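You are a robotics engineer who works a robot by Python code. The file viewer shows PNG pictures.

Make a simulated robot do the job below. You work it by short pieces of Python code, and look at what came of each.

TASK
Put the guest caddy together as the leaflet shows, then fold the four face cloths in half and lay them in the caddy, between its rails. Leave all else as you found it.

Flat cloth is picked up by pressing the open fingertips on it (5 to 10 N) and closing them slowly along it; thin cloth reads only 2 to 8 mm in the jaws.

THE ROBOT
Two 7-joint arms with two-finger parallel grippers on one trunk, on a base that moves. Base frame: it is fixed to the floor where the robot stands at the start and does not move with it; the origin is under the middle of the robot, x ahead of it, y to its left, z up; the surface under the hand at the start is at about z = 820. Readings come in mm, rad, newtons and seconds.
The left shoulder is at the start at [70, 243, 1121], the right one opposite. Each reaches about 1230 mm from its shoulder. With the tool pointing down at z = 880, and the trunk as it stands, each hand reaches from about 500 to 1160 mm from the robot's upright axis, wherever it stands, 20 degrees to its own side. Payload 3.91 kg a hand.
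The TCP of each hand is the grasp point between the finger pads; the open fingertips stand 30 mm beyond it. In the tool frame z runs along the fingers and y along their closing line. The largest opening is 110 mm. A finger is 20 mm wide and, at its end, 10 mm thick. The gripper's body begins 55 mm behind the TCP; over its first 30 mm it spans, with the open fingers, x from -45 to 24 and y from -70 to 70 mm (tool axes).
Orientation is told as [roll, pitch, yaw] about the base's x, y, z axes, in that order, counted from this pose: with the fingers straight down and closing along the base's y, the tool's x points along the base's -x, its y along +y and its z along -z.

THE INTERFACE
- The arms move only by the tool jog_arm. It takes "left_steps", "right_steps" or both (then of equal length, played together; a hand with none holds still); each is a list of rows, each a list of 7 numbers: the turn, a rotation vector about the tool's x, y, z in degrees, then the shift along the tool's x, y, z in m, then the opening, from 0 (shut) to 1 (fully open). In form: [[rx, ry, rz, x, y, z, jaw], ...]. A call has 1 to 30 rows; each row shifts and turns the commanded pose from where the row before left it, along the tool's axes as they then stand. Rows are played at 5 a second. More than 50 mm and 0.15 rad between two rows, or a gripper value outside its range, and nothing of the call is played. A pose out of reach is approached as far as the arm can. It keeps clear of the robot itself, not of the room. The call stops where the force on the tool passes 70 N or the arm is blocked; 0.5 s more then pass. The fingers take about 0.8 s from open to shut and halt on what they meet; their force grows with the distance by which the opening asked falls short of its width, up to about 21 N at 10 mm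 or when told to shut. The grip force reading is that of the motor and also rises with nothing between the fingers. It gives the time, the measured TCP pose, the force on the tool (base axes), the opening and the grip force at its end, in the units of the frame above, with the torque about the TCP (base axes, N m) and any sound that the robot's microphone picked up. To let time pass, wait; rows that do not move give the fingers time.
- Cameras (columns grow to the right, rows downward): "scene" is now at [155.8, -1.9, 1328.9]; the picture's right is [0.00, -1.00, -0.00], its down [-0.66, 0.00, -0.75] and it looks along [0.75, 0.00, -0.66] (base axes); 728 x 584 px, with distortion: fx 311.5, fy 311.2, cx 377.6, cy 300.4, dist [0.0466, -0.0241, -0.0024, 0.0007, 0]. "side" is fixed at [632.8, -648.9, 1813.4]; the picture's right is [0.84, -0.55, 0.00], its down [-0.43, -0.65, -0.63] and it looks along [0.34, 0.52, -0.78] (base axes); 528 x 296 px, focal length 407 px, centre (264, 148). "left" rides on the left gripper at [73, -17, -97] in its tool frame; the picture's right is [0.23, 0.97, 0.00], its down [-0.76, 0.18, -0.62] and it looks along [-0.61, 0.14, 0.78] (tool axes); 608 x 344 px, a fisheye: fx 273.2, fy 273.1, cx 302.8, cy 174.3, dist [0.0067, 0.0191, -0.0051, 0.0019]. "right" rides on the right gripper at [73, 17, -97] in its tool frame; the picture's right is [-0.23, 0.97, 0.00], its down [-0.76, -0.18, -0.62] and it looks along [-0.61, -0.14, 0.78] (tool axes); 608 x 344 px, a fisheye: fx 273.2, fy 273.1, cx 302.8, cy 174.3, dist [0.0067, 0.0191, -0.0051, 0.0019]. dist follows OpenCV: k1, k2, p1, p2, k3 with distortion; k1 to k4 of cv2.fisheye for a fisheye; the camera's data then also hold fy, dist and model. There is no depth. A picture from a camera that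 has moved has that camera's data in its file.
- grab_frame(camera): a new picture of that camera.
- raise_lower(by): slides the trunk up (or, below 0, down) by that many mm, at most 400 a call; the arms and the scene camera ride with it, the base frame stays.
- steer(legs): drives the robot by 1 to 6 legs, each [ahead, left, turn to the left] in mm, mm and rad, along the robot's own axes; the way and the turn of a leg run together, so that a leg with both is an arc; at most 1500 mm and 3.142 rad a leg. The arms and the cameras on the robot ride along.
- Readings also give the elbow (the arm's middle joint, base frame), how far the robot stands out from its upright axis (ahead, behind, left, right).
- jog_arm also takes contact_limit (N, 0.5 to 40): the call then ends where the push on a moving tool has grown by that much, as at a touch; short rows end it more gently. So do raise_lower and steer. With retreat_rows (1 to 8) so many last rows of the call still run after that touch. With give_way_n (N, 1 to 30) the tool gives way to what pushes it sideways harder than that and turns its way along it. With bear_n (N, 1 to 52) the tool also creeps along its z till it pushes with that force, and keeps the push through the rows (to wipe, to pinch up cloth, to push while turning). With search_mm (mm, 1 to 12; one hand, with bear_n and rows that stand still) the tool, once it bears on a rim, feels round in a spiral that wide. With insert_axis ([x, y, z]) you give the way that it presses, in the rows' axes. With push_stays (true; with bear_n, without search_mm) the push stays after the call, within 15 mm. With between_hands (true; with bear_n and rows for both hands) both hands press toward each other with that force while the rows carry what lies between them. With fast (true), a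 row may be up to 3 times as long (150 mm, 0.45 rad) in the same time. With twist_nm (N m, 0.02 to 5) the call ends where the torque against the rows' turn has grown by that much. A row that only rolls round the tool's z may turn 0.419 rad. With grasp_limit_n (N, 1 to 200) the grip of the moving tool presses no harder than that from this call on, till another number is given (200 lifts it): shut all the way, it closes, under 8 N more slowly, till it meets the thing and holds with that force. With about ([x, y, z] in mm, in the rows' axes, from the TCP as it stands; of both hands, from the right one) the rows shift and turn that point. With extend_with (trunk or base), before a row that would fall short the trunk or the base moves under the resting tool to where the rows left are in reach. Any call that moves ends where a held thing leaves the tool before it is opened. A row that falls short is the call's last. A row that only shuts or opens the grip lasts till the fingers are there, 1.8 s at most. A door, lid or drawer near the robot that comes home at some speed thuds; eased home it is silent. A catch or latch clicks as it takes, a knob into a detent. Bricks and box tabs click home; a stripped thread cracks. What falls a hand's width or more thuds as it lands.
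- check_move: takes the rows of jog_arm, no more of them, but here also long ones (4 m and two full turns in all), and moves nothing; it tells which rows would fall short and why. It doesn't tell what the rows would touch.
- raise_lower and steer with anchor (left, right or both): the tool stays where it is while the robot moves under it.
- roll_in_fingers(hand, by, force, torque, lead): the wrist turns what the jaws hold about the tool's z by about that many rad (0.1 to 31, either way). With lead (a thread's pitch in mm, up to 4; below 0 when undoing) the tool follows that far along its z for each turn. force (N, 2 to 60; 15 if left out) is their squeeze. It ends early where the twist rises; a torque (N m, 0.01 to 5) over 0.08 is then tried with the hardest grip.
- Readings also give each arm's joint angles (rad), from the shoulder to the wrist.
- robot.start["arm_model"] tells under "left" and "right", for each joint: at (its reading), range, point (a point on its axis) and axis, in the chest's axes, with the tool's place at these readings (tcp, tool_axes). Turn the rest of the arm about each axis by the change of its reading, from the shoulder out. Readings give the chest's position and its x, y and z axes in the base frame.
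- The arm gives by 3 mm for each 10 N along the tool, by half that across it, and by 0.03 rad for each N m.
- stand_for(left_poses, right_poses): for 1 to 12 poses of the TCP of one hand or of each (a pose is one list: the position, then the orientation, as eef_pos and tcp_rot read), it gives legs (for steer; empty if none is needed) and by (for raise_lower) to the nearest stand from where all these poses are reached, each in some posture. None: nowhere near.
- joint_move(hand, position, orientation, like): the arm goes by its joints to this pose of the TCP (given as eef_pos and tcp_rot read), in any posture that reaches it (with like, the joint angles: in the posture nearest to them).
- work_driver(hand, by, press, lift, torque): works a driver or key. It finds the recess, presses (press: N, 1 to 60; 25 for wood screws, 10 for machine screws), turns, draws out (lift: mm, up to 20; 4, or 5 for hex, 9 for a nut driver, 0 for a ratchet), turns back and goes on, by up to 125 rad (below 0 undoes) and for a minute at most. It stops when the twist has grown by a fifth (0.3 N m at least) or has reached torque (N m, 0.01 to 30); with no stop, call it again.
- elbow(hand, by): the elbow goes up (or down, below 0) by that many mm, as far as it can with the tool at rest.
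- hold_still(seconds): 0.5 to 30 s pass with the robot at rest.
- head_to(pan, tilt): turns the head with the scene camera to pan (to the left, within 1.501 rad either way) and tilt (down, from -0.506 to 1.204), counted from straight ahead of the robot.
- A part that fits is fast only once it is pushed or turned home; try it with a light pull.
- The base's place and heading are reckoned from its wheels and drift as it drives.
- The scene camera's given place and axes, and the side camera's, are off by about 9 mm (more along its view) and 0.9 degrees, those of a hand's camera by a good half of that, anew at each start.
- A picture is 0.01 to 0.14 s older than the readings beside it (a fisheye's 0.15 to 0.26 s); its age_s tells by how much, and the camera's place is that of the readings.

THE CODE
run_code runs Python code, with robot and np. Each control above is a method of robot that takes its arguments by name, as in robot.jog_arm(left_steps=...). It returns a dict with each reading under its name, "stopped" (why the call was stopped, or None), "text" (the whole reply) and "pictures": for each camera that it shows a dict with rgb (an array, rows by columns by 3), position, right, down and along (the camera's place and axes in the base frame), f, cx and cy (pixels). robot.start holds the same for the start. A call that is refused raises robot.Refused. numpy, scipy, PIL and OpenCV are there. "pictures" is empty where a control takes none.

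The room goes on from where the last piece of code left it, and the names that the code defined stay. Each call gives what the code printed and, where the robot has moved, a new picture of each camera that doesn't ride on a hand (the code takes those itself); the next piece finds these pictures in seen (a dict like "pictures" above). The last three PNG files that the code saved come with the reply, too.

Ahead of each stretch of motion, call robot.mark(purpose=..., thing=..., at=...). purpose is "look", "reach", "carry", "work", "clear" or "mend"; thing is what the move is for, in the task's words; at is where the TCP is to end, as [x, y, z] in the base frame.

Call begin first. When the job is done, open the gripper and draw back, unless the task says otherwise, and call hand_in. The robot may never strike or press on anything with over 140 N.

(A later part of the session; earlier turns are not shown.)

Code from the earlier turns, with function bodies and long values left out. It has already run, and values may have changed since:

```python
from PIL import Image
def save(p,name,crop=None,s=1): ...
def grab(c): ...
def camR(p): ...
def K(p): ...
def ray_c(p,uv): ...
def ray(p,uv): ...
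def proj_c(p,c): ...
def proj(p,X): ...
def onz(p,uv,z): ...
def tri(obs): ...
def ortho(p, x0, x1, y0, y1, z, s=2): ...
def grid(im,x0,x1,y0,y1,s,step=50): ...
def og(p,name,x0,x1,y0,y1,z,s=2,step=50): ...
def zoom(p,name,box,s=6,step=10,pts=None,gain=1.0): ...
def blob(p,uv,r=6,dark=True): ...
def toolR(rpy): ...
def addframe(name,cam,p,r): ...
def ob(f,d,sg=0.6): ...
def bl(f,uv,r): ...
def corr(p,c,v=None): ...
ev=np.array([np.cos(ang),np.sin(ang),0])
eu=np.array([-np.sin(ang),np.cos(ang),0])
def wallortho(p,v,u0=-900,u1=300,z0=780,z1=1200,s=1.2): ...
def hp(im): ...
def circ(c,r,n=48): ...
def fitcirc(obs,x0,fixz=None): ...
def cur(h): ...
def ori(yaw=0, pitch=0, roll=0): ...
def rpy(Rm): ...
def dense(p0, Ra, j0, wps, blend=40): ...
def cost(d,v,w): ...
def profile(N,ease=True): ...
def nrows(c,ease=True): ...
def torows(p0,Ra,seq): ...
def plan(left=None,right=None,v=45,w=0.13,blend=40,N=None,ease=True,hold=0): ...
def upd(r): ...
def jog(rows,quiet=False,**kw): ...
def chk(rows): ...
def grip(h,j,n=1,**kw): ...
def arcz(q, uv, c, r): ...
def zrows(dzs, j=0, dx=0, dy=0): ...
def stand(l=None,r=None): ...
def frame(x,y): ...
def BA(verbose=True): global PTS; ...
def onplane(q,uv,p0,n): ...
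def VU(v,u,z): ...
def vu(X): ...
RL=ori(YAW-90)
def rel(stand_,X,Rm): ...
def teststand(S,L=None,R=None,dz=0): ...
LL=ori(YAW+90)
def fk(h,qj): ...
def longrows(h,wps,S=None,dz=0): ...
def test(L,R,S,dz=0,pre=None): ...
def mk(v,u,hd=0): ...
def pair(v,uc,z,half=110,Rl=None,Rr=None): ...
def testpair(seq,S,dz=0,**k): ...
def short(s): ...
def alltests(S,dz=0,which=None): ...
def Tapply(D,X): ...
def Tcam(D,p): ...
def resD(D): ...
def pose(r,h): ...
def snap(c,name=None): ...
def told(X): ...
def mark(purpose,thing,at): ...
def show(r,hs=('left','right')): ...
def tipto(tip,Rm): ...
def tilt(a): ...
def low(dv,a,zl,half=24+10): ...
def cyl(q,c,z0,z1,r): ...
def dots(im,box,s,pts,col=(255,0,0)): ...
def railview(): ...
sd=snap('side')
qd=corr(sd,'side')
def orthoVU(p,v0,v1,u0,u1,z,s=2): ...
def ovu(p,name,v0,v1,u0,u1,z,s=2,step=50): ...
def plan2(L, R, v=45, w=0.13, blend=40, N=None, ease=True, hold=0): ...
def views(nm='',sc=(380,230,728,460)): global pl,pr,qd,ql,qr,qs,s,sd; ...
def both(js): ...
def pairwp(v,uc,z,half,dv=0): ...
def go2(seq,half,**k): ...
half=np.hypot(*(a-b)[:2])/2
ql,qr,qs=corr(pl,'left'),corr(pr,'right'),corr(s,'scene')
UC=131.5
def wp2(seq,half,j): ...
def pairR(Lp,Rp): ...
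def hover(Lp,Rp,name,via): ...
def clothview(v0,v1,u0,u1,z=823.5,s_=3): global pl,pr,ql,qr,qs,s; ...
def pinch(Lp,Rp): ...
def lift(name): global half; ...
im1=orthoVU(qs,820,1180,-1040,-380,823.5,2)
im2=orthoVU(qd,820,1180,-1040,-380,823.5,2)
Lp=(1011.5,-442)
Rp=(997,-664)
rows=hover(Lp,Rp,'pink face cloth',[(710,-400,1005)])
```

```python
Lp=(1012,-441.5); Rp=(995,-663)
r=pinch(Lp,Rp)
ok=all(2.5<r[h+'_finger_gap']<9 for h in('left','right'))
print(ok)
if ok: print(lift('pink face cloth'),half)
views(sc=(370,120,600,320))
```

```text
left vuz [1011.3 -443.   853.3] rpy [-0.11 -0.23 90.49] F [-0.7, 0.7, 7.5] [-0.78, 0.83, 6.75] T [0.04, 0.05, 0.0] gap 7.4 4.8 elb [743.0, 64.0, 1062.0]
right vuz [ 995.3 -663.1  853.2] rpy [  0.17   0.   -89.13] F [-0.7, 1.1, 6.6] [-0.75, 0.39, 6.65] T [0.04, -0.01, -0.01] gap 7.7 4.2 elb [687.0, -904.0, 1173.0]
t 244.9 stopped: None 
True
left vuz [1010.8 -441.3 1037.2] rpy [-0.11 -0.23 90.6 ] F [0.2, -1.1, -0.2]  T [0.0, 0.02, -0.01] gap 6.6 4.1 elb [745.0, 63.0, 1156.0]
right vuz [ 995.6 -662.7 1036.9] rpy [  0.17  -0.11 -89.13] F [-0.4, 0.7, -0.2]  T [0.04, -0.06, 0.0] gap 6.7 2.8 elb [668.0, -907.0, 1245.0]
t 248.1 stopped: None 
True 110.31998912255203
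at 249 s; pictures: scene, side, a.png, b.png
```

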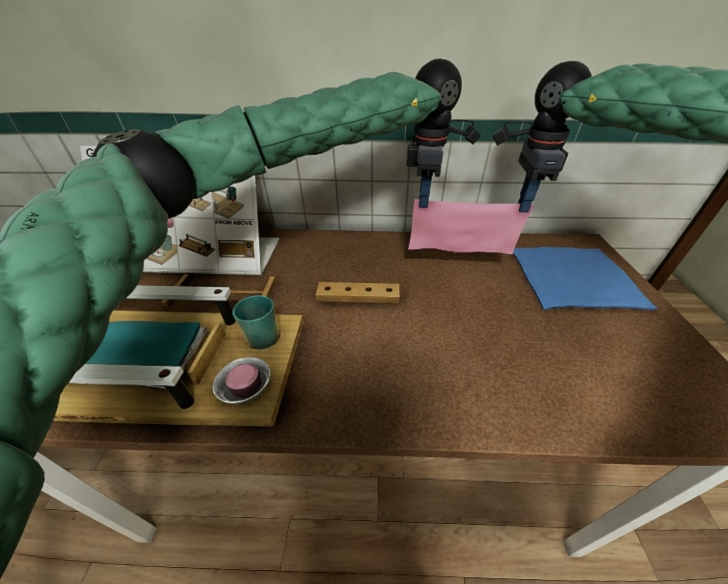

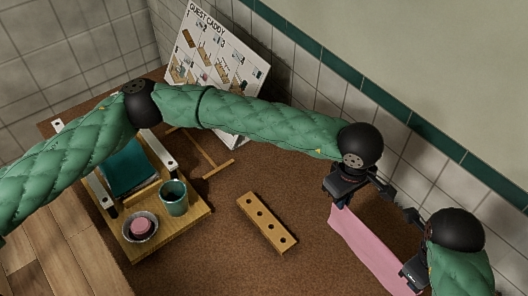

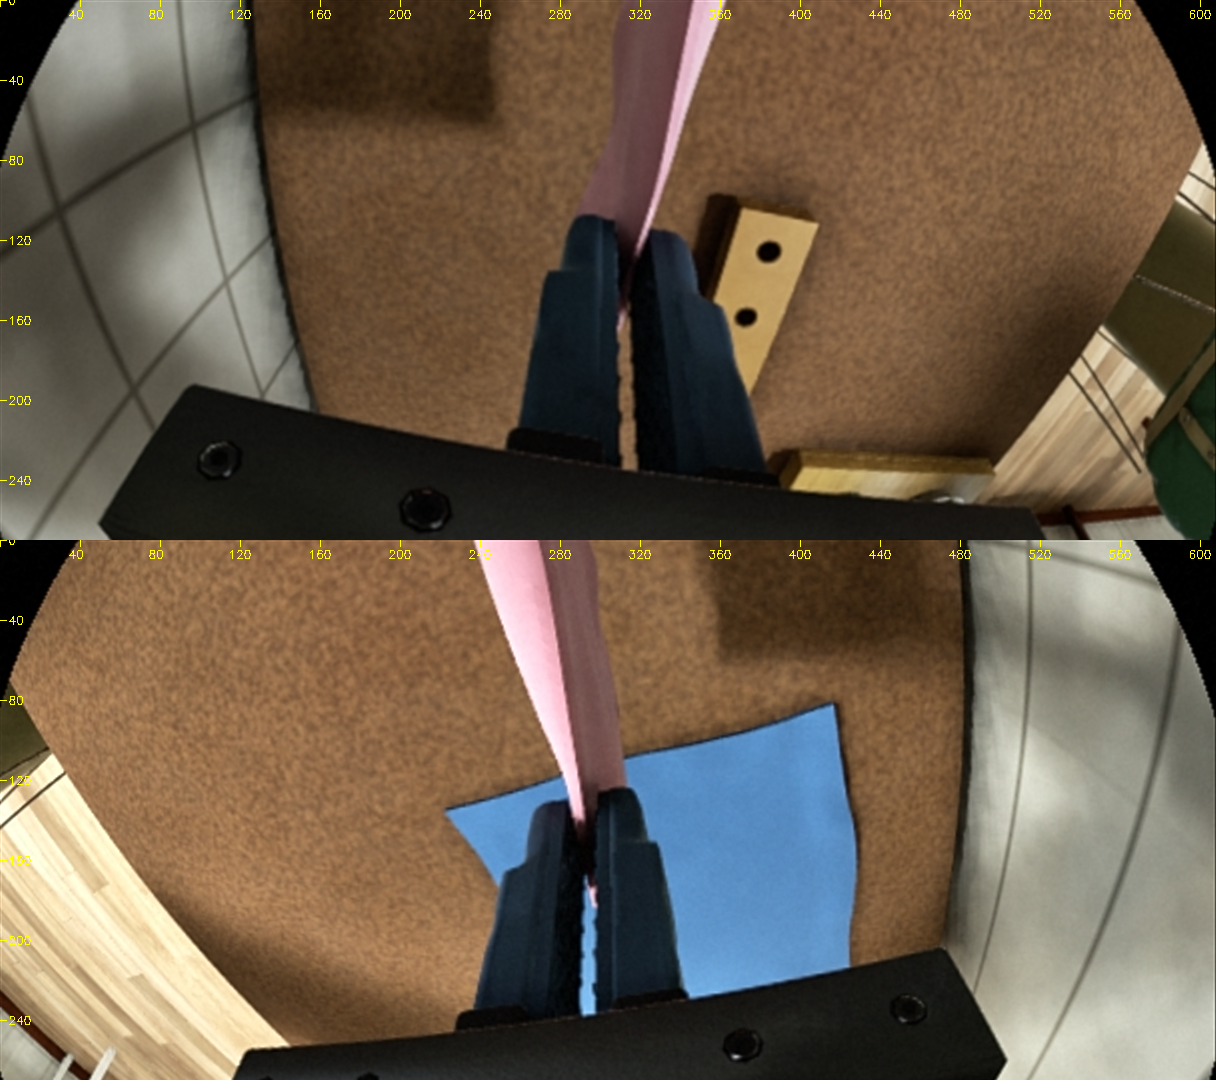

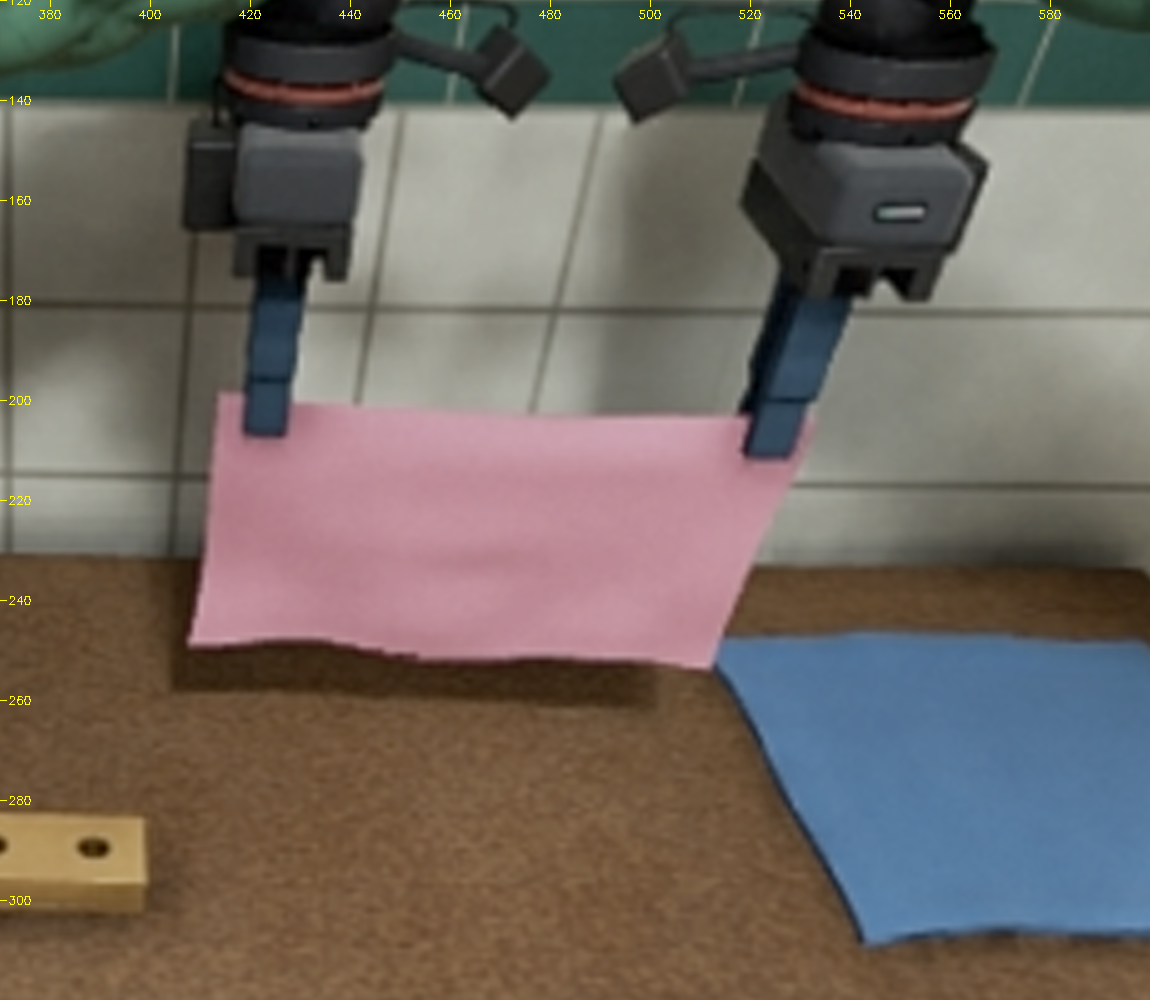

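```python
mark('carry','pink face cloth',VU(735,UC-half,918))
rows=go2([(690,-420,1097),(645,UC-30,1099),(631,UC,1082),(617,UC,1033)],half,v=42,blend=[100,50,20])
chk(rows); jog(rows)
views(sc=(0,200,330,440))
```

```text
25 rows: every row is in reach
left vuz [ 617.5  241.1 1029.5] rpy [-0.11  0.4  94.9 ] F [0.2, -0.6, 0.0]  T [0.03, 0.03, -0.01] gap 6.6 3.4 elb [117.0, 451.0, 1123.0]
right vuz [ 620.    20.9 1032.7] rpy [  0.    -0.11 -85.3 ] F [-0.4, 0.2, 0.1]  T [0.03, -0.06, -0.01] gap 6.7 2.2 elb [730.0, -396.0, 1349.0]
t 255.1 stopped: None
at 256 s; pictures: scene, side, a.png, b.png
```

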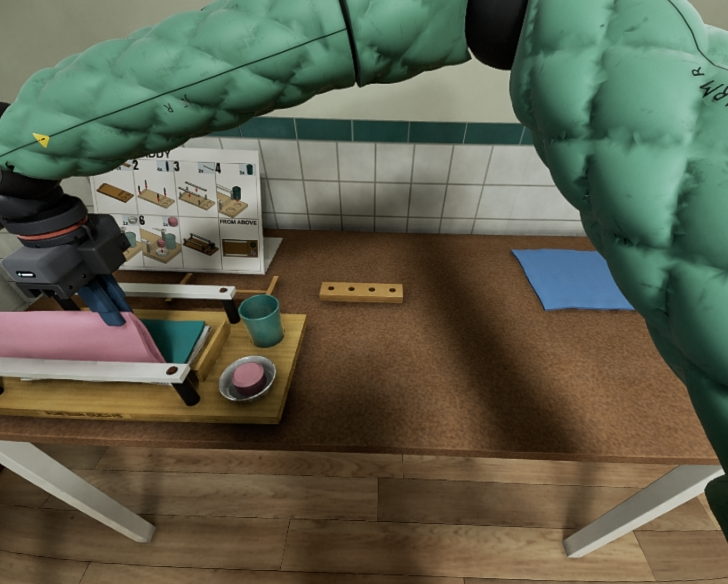

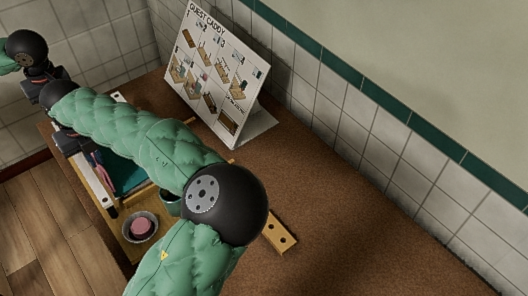

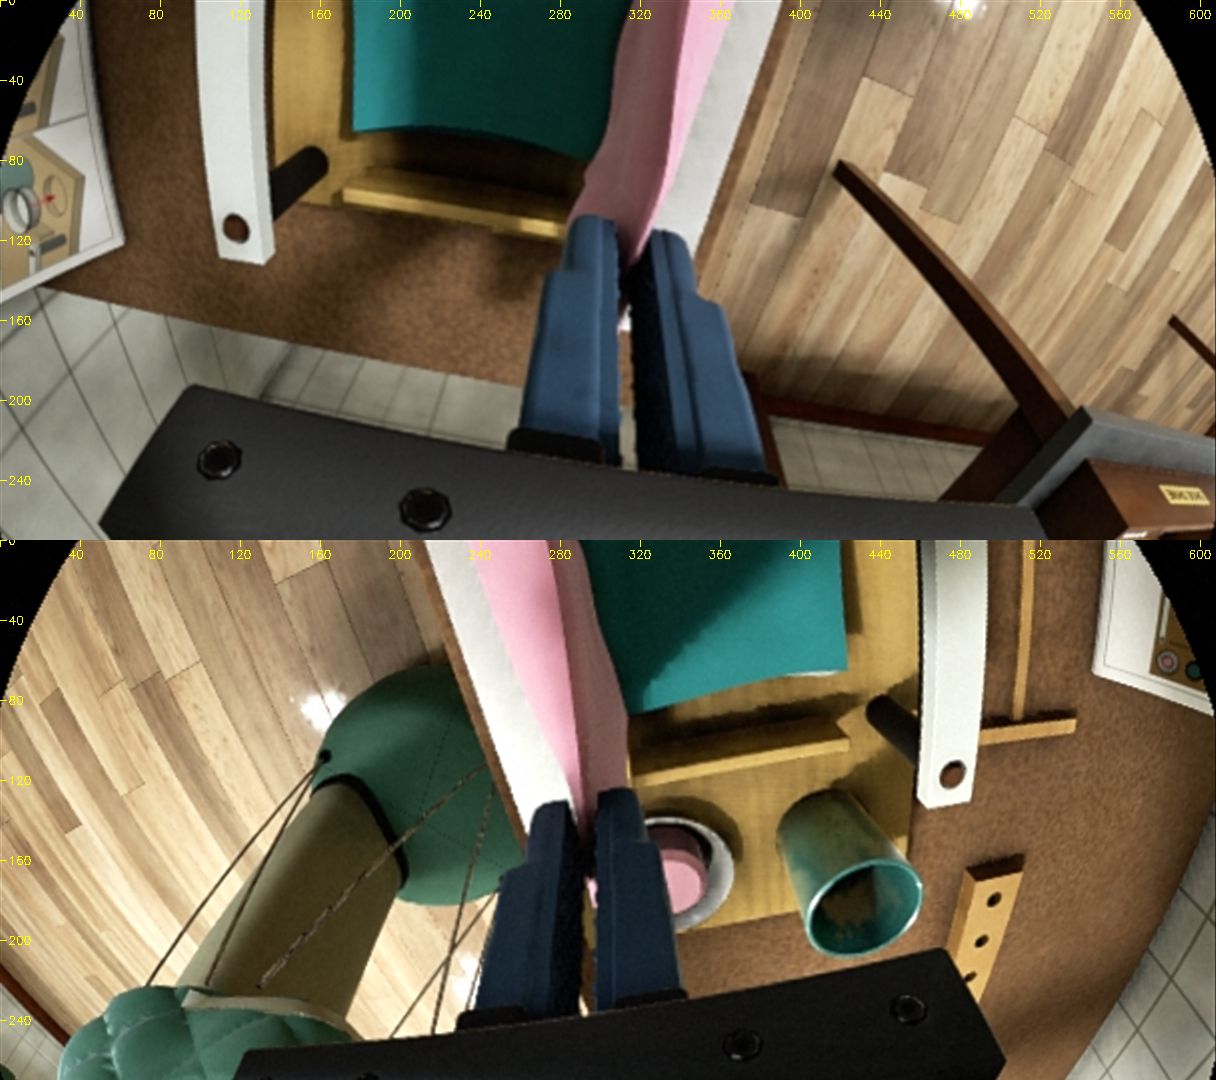

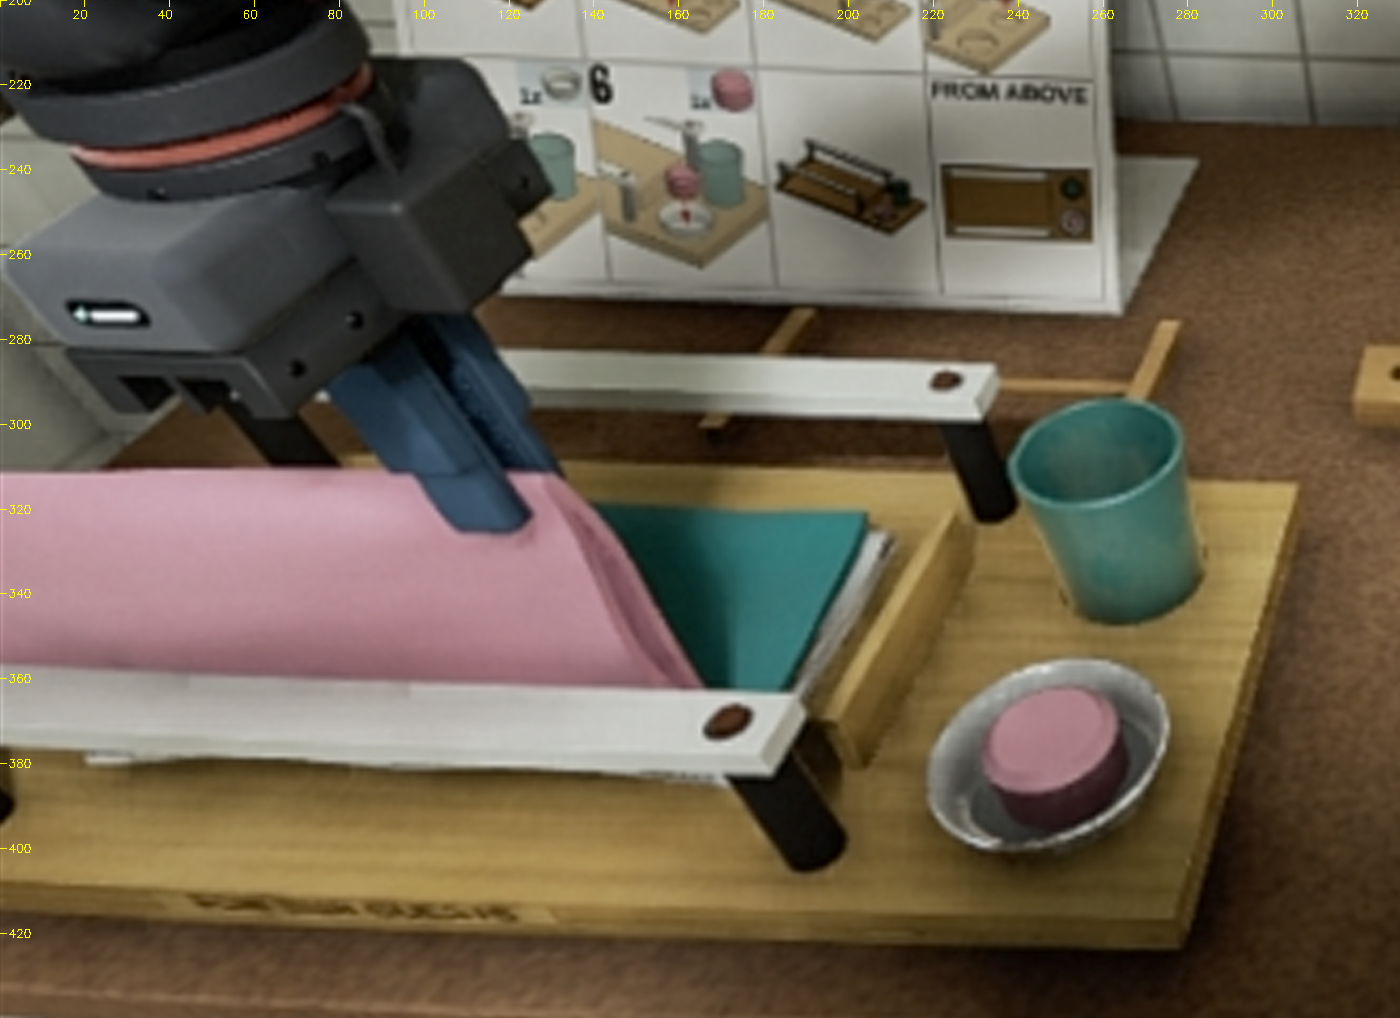

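```python
print([np.round(vu(cur(h)[0]),1) for h in('left','right')])
rows=go2([(621,UC,1022),(643,UC,1007),(703,UC,951),(734.5,UC,919)],half,v=15,blend=[5,15,20])
jog(rows)
views(sc=(0,200,330,440))
```

```text
[array([ 617.5,  241.1, 1029.5]), array([ 620. ,   20.9, 1032.7])]
left vuz [734.4 243.  918.7] rpy [ 0.   0.  94.9] F [-0.4, -0.5, 0.0]  T [0.0, -0.02, 0.0] gap 6.6 3.5 elb [220.0, 461.0, 1116.0]
right vuz [733.4  22.7 919.5] rpy [ -0.11  -0.17 -84.84] F [-0.1, 0.3, 0.2]  T [0.01, 0.01, -0.01] gap 6.7 2.7 elb [759.0, -389.0, 1270.0]
t 260.2 stopped: None
at 260 s; pictures: scene, side, a.png, b.png
```

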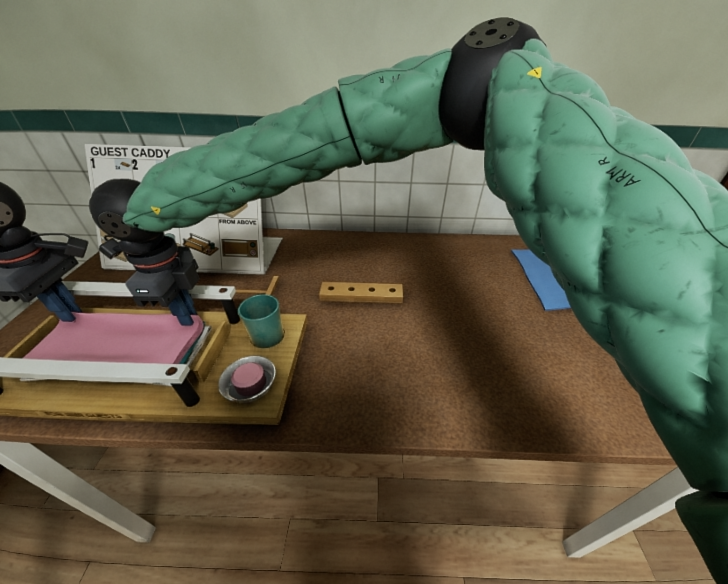

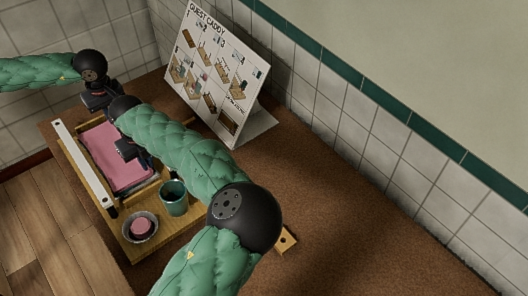

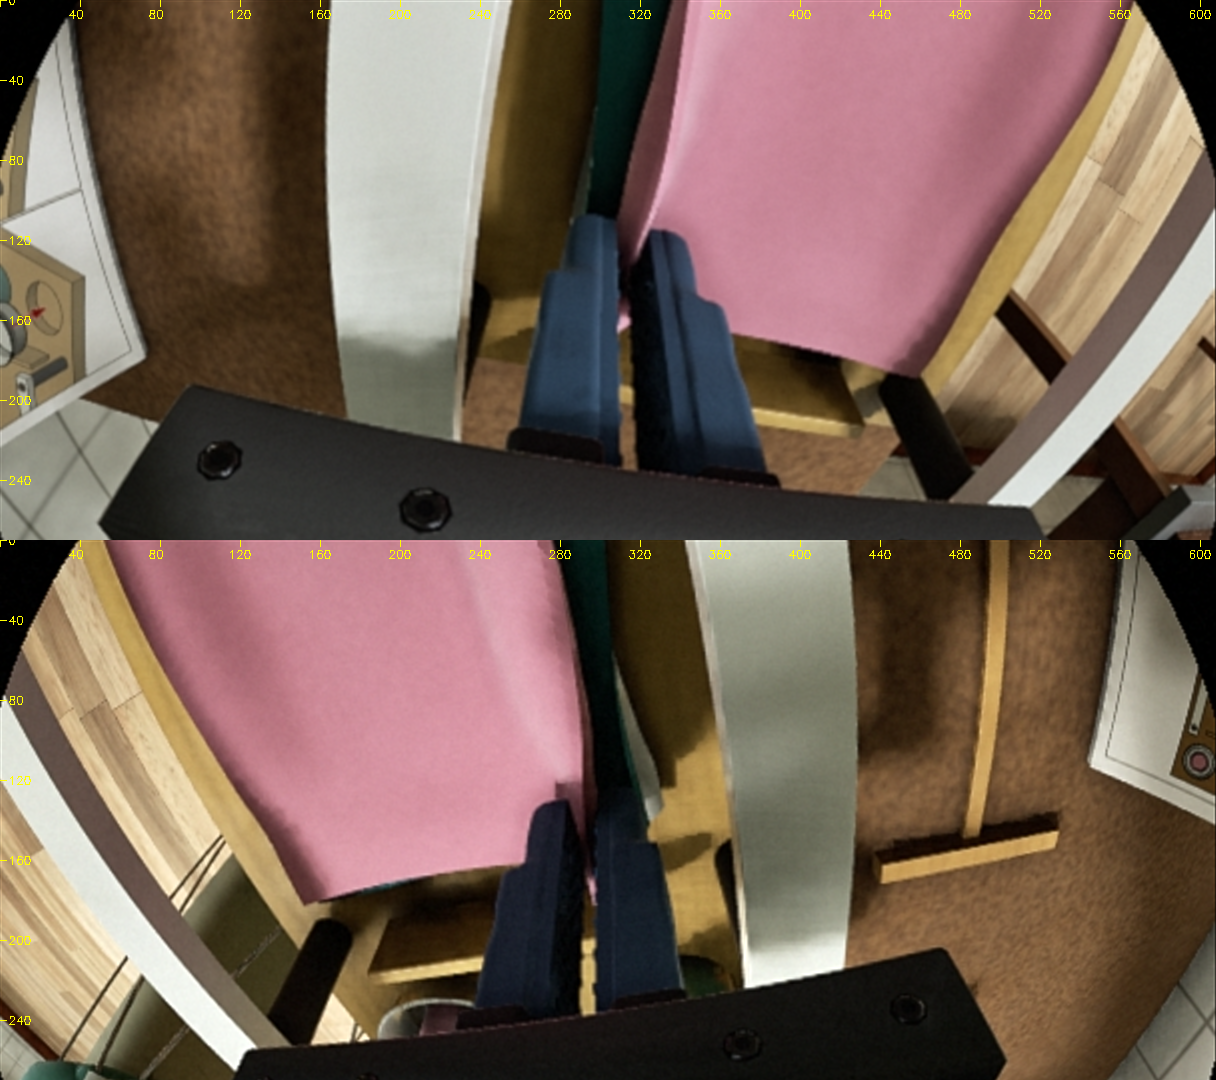

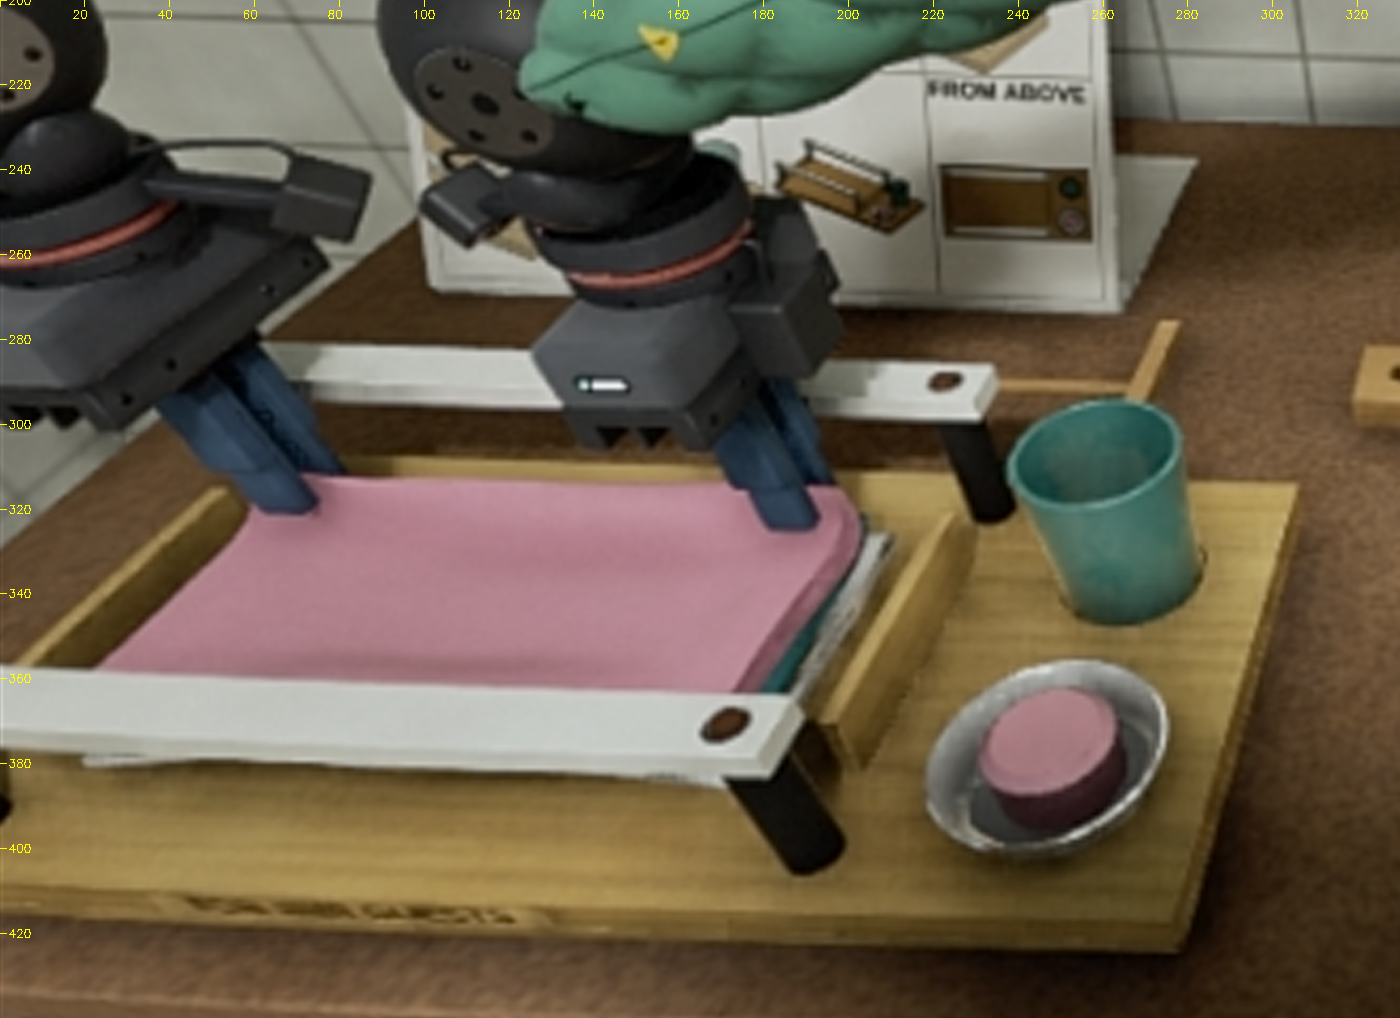

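```python
for z in (872,878,884,890):
    print(z,[np.round(vu(onz(p,uv,z)[0]),1) for p,uv in ((ql,(461,188)),(qr,(152,182)))])
P_pink=(ql,qr)
zoom(sd,'a.png',(50,100,200,230),8,step=10,gain=1.3)
```

```text
872 [array([612.4, 271.4, 872. ]), array([613.2,   3.1, 872. ])]
878 [array([618.6, 267.3, 878. ]), array([619.,   7., 878.])]
884 [array([624.8, 263.2, 884. ]), array([624.8,  10.9, 884. ])]
890 [array([631.1, 259.1, 890. ]), array([630.6,  14.8, 890. ])]
at 260 s; pictures: a.png
```

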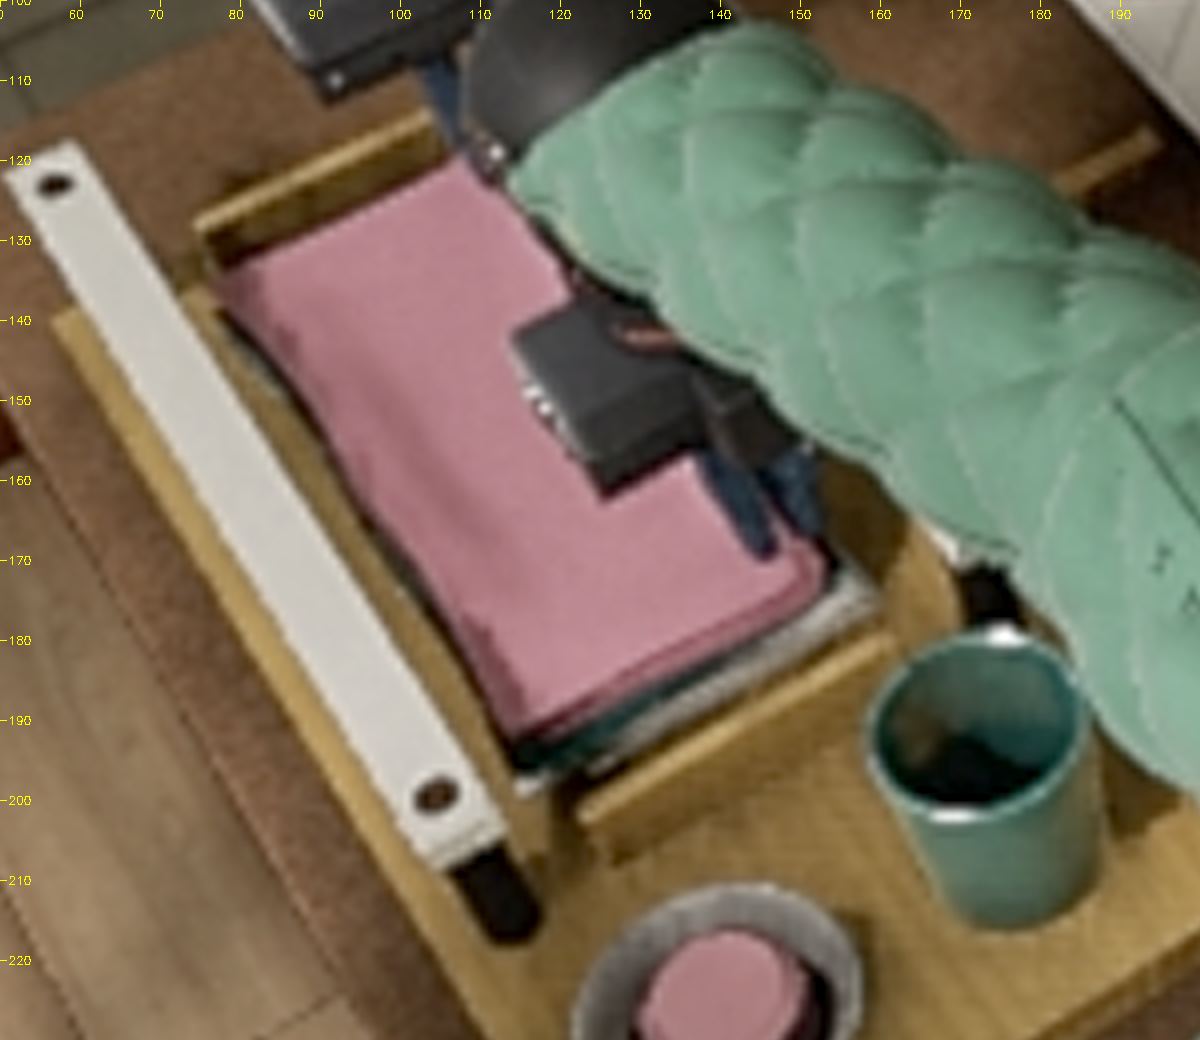

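```python
mark('clear','pink face cloth',VU(724,UC-half,1005))
jog({h+'_steps':zrows([-5],j=0.0)+zrows([0],j=0.22) for h in('left','right')})
jog(plan2(*wp2([(734,UC,955),(724,UC,1005)],half,0.22),v=30))
views(sc=(0,200,330,440))
```

```text
left vuz [734.4 243.5 924. ] rpy [ 0.    0.11 95.42] F [0.2, -0.2, 0.2]  T [0.02, 0.03, 0.0] gap 24.5 0.0 elb [220.0, 461.0, 1117.0]
right vuz [733.5  21.9 924.2] rpy [ -0.17   0.   -84.84] F [-0.2, 0.0, 0.0]  T [0.01, -0.03, 0.0] gap 24.6 0.0 elb [760.0, -391.0, 1272.0]
t 261.2 stopped: None 
left vuz [ 723.8  241.6 1005.1] rpy [ 0.11  0.11 94.9 ] F [0.0, -0.2, 0.0]  T [0.04, -0.01, -0.01] gap 24.5 0.1 elb [217.0, 461.0, 1124.0]
right vuz [ 724.1   21.5 1005.2] rpy [ -0.17   0.   -84.84] F [-0.3, -0.4, 0.1]  T [0.06, -0.04, 0.0] gap 24.6 0.1 elb [750.0, -404.0, 1311.0]
t 262.9 stopped: None
at 263 s; pictures: scene, side, a.png, b.png
```

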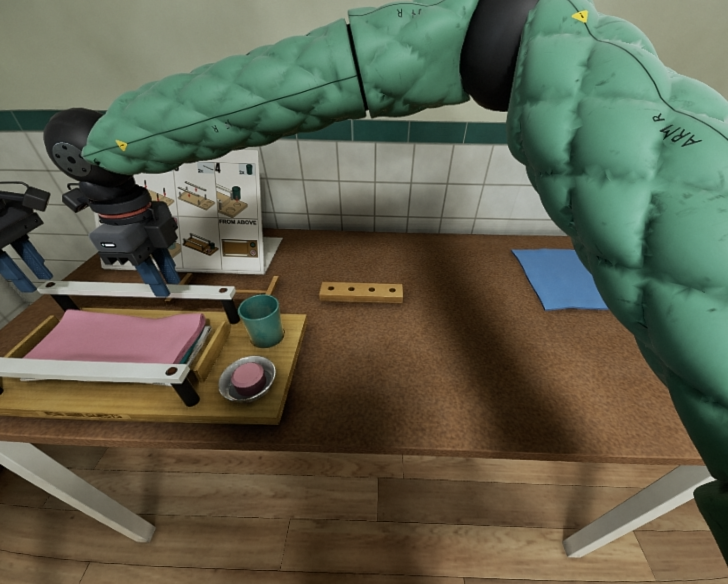

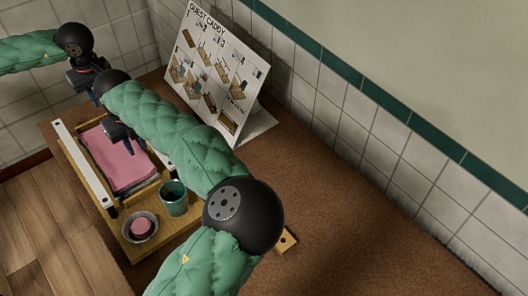

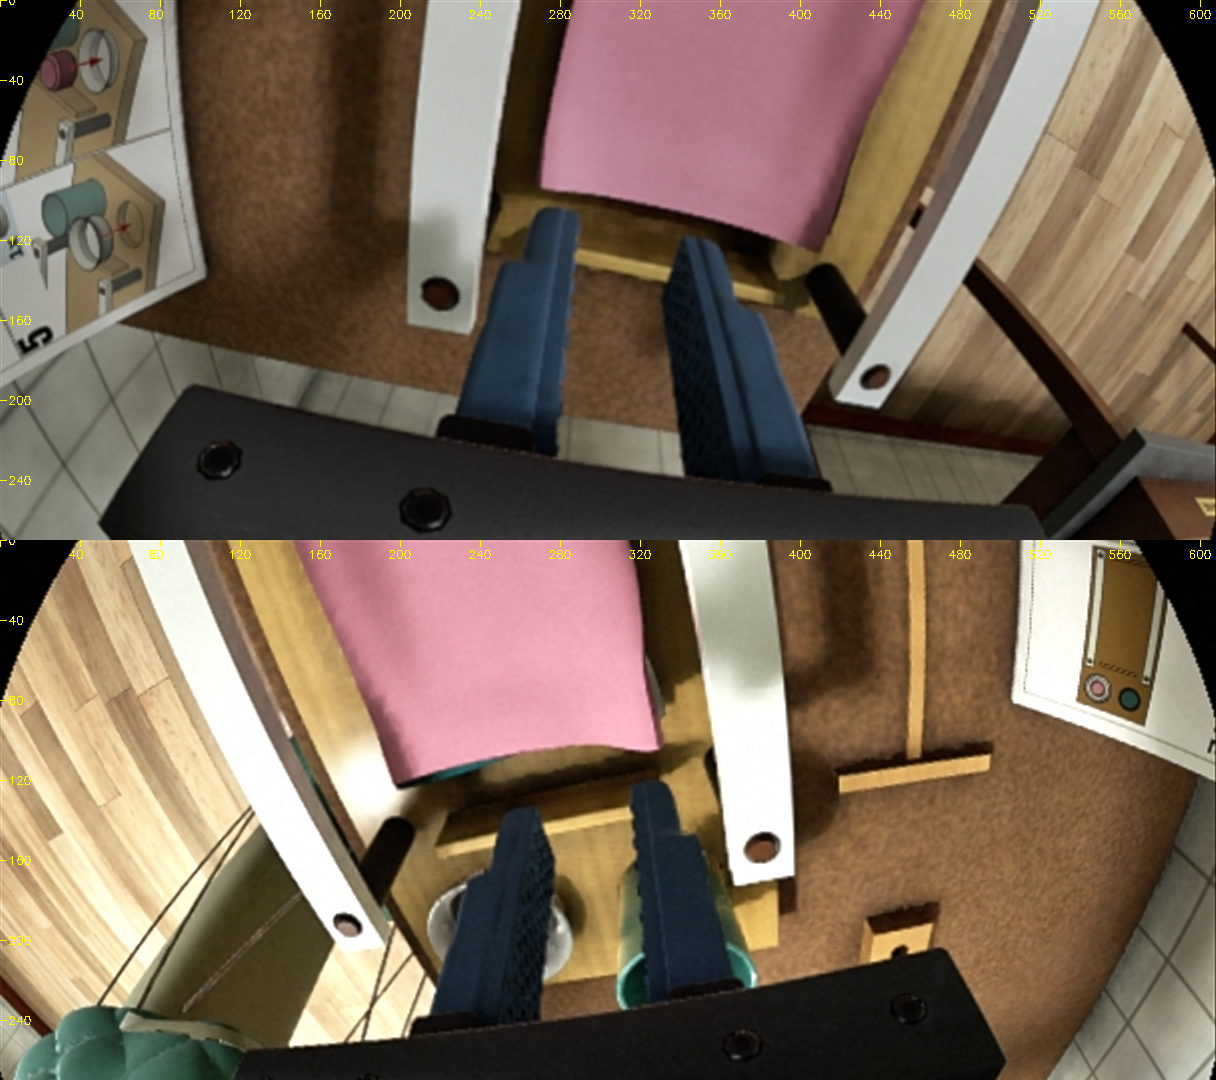

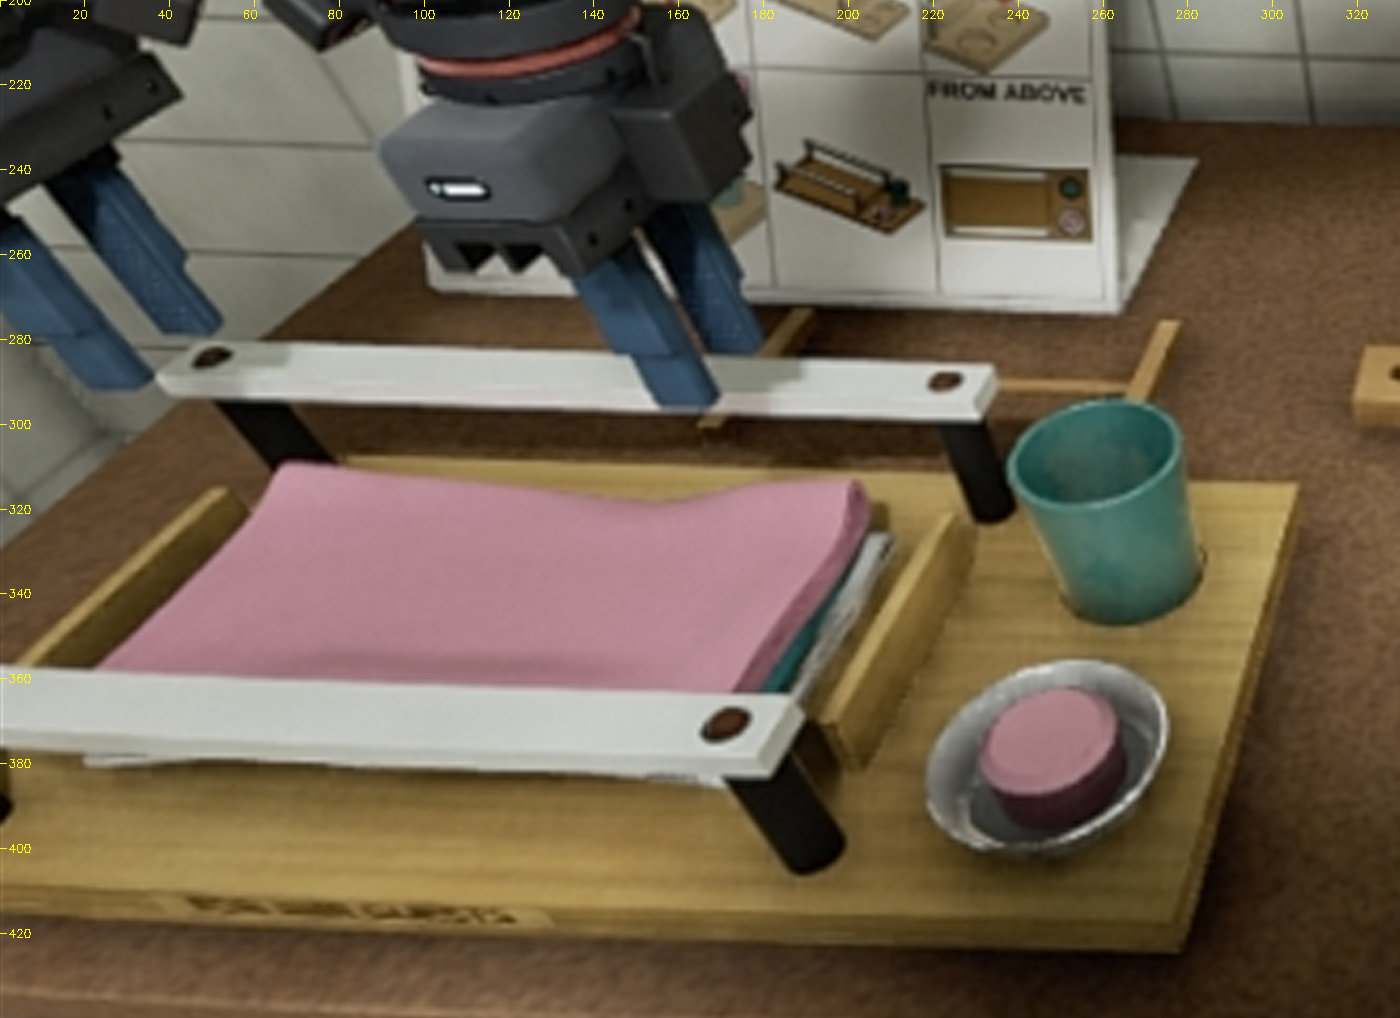

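```python
for nm,obs in dict(Lfar=[(ql,(271,94)),(qs,(66,309.5))],Rfar=[(qr,(328,105)),(qs,(202,313.5))],Lnear=[(ql,(411,125)),(P_pink[0],(461,188))],Rnear=[(qr,(198.5,122)),(P_pink[1],(152,182))]).items():
    X,e=tri([(p,np.array(uv,float)) for p,uv in obs]); print(nm,np.round(vu(X),1),e)
Lp=(1004,-752); Rp=(1005,-974)
rows=hover(Lp,Rp,'blue face cloth',[(735,-420,1010)])
print(len(rows['left_steps']))
```

```text
Lfar [750.3 263.3 890.9] [array([0.3, 0.5]), array([ 0.4, -0.1])]
Rfar [746.1   1.5 895.4] [array([0., 0.]), array([-0.,  0.])]
Lnear [622.  265.1 881.2] [array([ 0., -0.]), array([-0.,  0.])]
Rnear [624.9   9.9 883.7] [array([-0.7, -0.6]), array([0.9, 0.7])]
27 rows: left hand would fall short: row 26 (row 26: the arm would meet the robot's body; short by 7.0 mm and 0.0 rad; no clear posture reaches the last pose from here; it does with the base 100.0 mm ahead and 0.0 to the left; it does with the tool turned by [-0.175, -0.209, 0.0] rad about the base axes; with extend_with the robot looks for a place from which the rows are in reach)
27
at 263 s; pictures: scene, side
```

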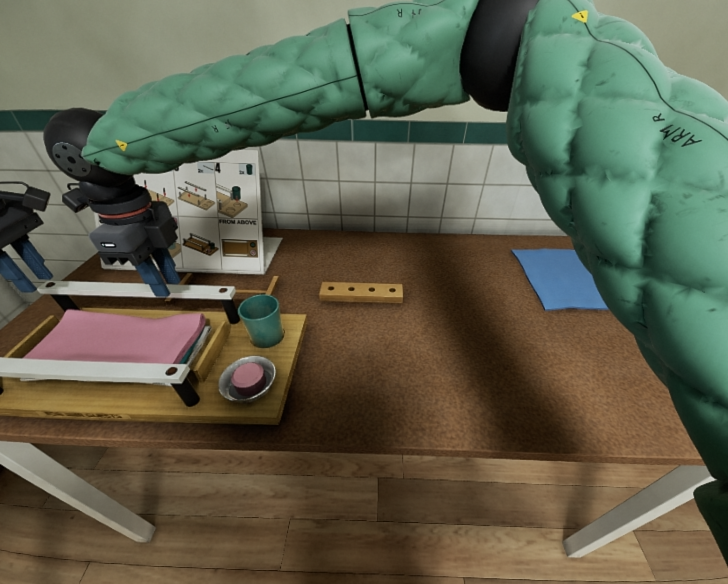

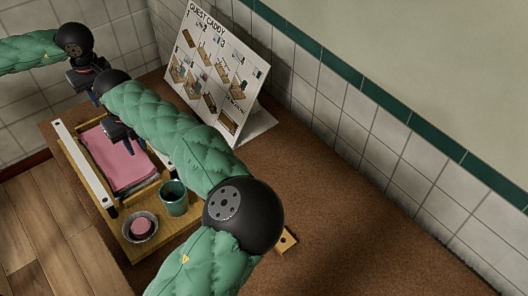

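```python
r=robot.grab_frame(camera='scene')
print(r['text'][:3000])
print([k for k in r.keys()])
```

```text
taken
['stopped', 'text', 'taken', 'pictures']
at 263 s; pictures: none, as the robot has not moved
```

```python
def P(v,u,z,R): return told(VU(v,u,z))+[float(x) for x in rpy(R)]
print(rpy(LL),rpy(RL))
```

```text
[0.   0.   1.66] [ 0.    0.   -1.48]
at 263 s; pictures: none, as the robot has not moved
```

```python
Lb=[(VU(1004,-752,z),LL) for z in (895,850,1040)]; Rb=[(VU(1005,-974,z),RL) for z in (895,850,1040)]
Lc=[(VU(v,UC+110,z),LL) for v,z in ((750,1050),(634,925))]; Rc=[(VU(v,UC-110,z),RL) for v,z in ((750,1050),(634,925))]
T=lambda l:[(np.array(told(a)),b) for a,b in l]
stand(T(Lb),T(Rb)); stand(T(Lb+Lc),T(Rb+Rc))
for dz in (0,40,-40,80,-80,-140):
    Lw=[(VU(735,-310,1010),LL)]+Lb; Rw=[(VU(735,-530,1010),RL)]+Rb
    print(dz,test(Lw,Rw,None,dz))
```

```text
legs: [[150.0, -150.0, 0.0]]
by: 0.0
legs: [[150.0, -75.0, 0.0]]
by: 0.0
0 left hand would fall short: row 2, 3, 4 (row 2: the arm would meet the robot's body; short by 5.0 mm and 0.0 rad; no clear posture reaches the last pose from here; it does with the base 100.0 mm ahead and 0.0 to the left; it does with the tool turned by [0.052, -0.524, 0.0] rad about the base axes; with extend_with the robot looks for a place from which the rows are in reach)
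40 left hand would fall short: row 2, 3, 4 (row 2: joint 2 at its end (1 is at the shoulder); short by 6.0 mm and 0.0 rad; no clear posture reaches the last pose from here; it does with the base 100.0 mm ahead and 0.0 to the left; it does with the tool turned by [-0.175, -0.209, 0.0] rad about the base axes; with extend_with the robot looks for a place from which the rows are in reach)
-40 left hand would fall short: row 2, 3, 4 (row 2: the arm would meet the robot's body; short by 5.0 mm and 0.0 rad; no clear posture reaches the last pose from here; it does with the base 100.0 mm ahead and 0.0 to the left; it does with the tool turned by [0.052, -0.524, 0.0] rad about the base axes; with extend_with the robot looks for a place from which the rows are in reach)
80 left hand would fall short: row 2, 3, 4 (row 2: joint 2 at its end (1 is at the shoulder); short by 9.0 mm and 0.0 rad; no clear posture reaches the last pose from here; it does with the base 100.0 mm ahead and 0.0 to the left; it does with the tool turned by [-0.175, -0.209, 0.0] rad about the base axes; with extend_with the robot looks for a place from which the rows are in reach)
-80 left hand would fall short: row 2, 3, 4 (row 2: the arm would meet the robot's body; short by 6.0 mm and 0.0 rad; no clear posture reaches the last pose from here; it does with the base 100.0 mm ahead and 0.0 to the left; it does with the tool turned by [0.052, -0.524, 0.0] rad about the base axes; with extend_with the robot looks for a place from which the rows are in reach)
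-140 left hand would fall short: row 2, 3, 4 (row 2: joint 2 at its end (1 is at the shoulder); short by 11.0 mm and 0.0 rad; no clear posture reaches the last pose from here; it does with the base 100.0 mm ahead and 0.0 to the left and the trunk moved by 150.0; it does with the tool turned by [-0.332, -0.401, 0.0] rad about the base axes; with extend_with the robot looks for a place from which the rows are in reach)
at 263 s; pictures: scene, side
```

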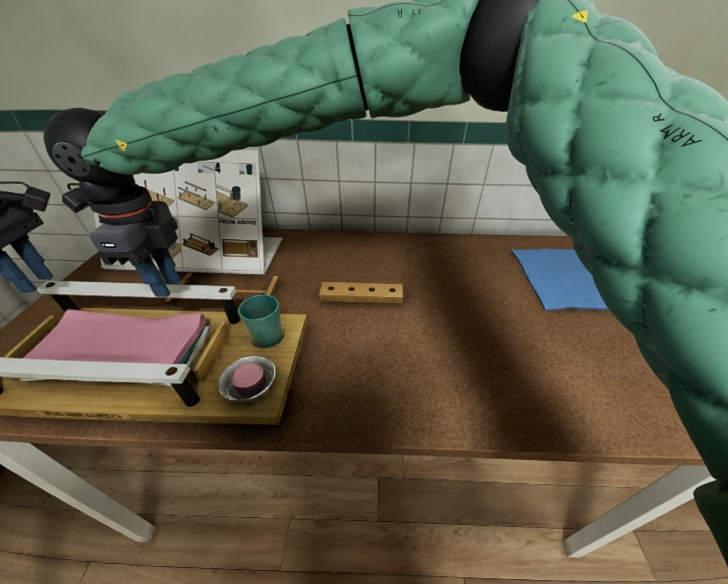

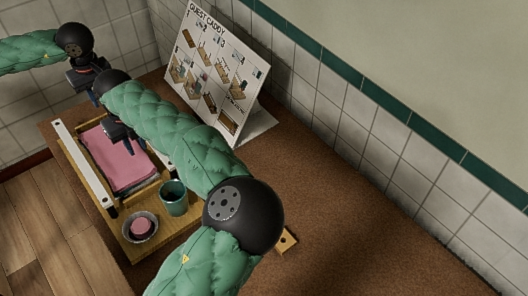

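```python
def tshift(Lw,Rw,dv,du):
    d=dv*ev+du*eu
    return short(test([(a-d,b) for a,b in Lw],[(a-d,b) for a,b in Rw],None,0))
Lw=[(VU(735,-310,1010),LL)]+[(VU(1004+e,-752-e,z),LL) for z,e in ((895,0),(845,12),(1040,12))]+[(VU(v,u+110,z),LL) for v,u,z in ((700,-500,1100),(715,UC,1103),(750,UC,1050),(634,UC,925),(645,UC,1020))]
Rw=[(VU(735,-530,1010),RL)]+[(VU(1005+e,-974-e,z),RL) for z,e in ((895,0),(845,12),(1040,12))]+[(VU(v,u-110,z),RL) for v,u,z in ((700,-500,1100),(715,UC,1103),(750,UC,1050),(634,UC,925),(645,UC,1020))]
for dv,du in ((0,0),(40,0),(60,0),(80,0),(40,-40),(60,-30),(0,-60),(80,-40)):
    print(dv,du,tshift(Lw,Rw,dv,du))
# table front edge from the scene picture
s=snap('scene'); qs=corr(s,'scene')
print([np.round(vu(onz(qs,uv,820)[0])) for uv in ((100,440),(400,450),(700,456))])
```

```text
0 0 left hand would fall short: row 2, 3, 4 (row 2: the arm would meet the robot's body; short by 5.0 mm and 0.0 rad; another posture 
40 0 left hand would fall short: row 4 (row 4: the arm would meet the robot's body; short by 56.0 mm and 0.0 rad; another posture of th
60 0 OK
80 0 OK
40 -40 OK
60 -30 OK
0 -60 OK
80 -40 OK
[array([534.,  91., 820.]), array([ 531., -377.,  820.]), array([ 537., -843.,  820.])]
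at 263 s; pictures: scene, side
```

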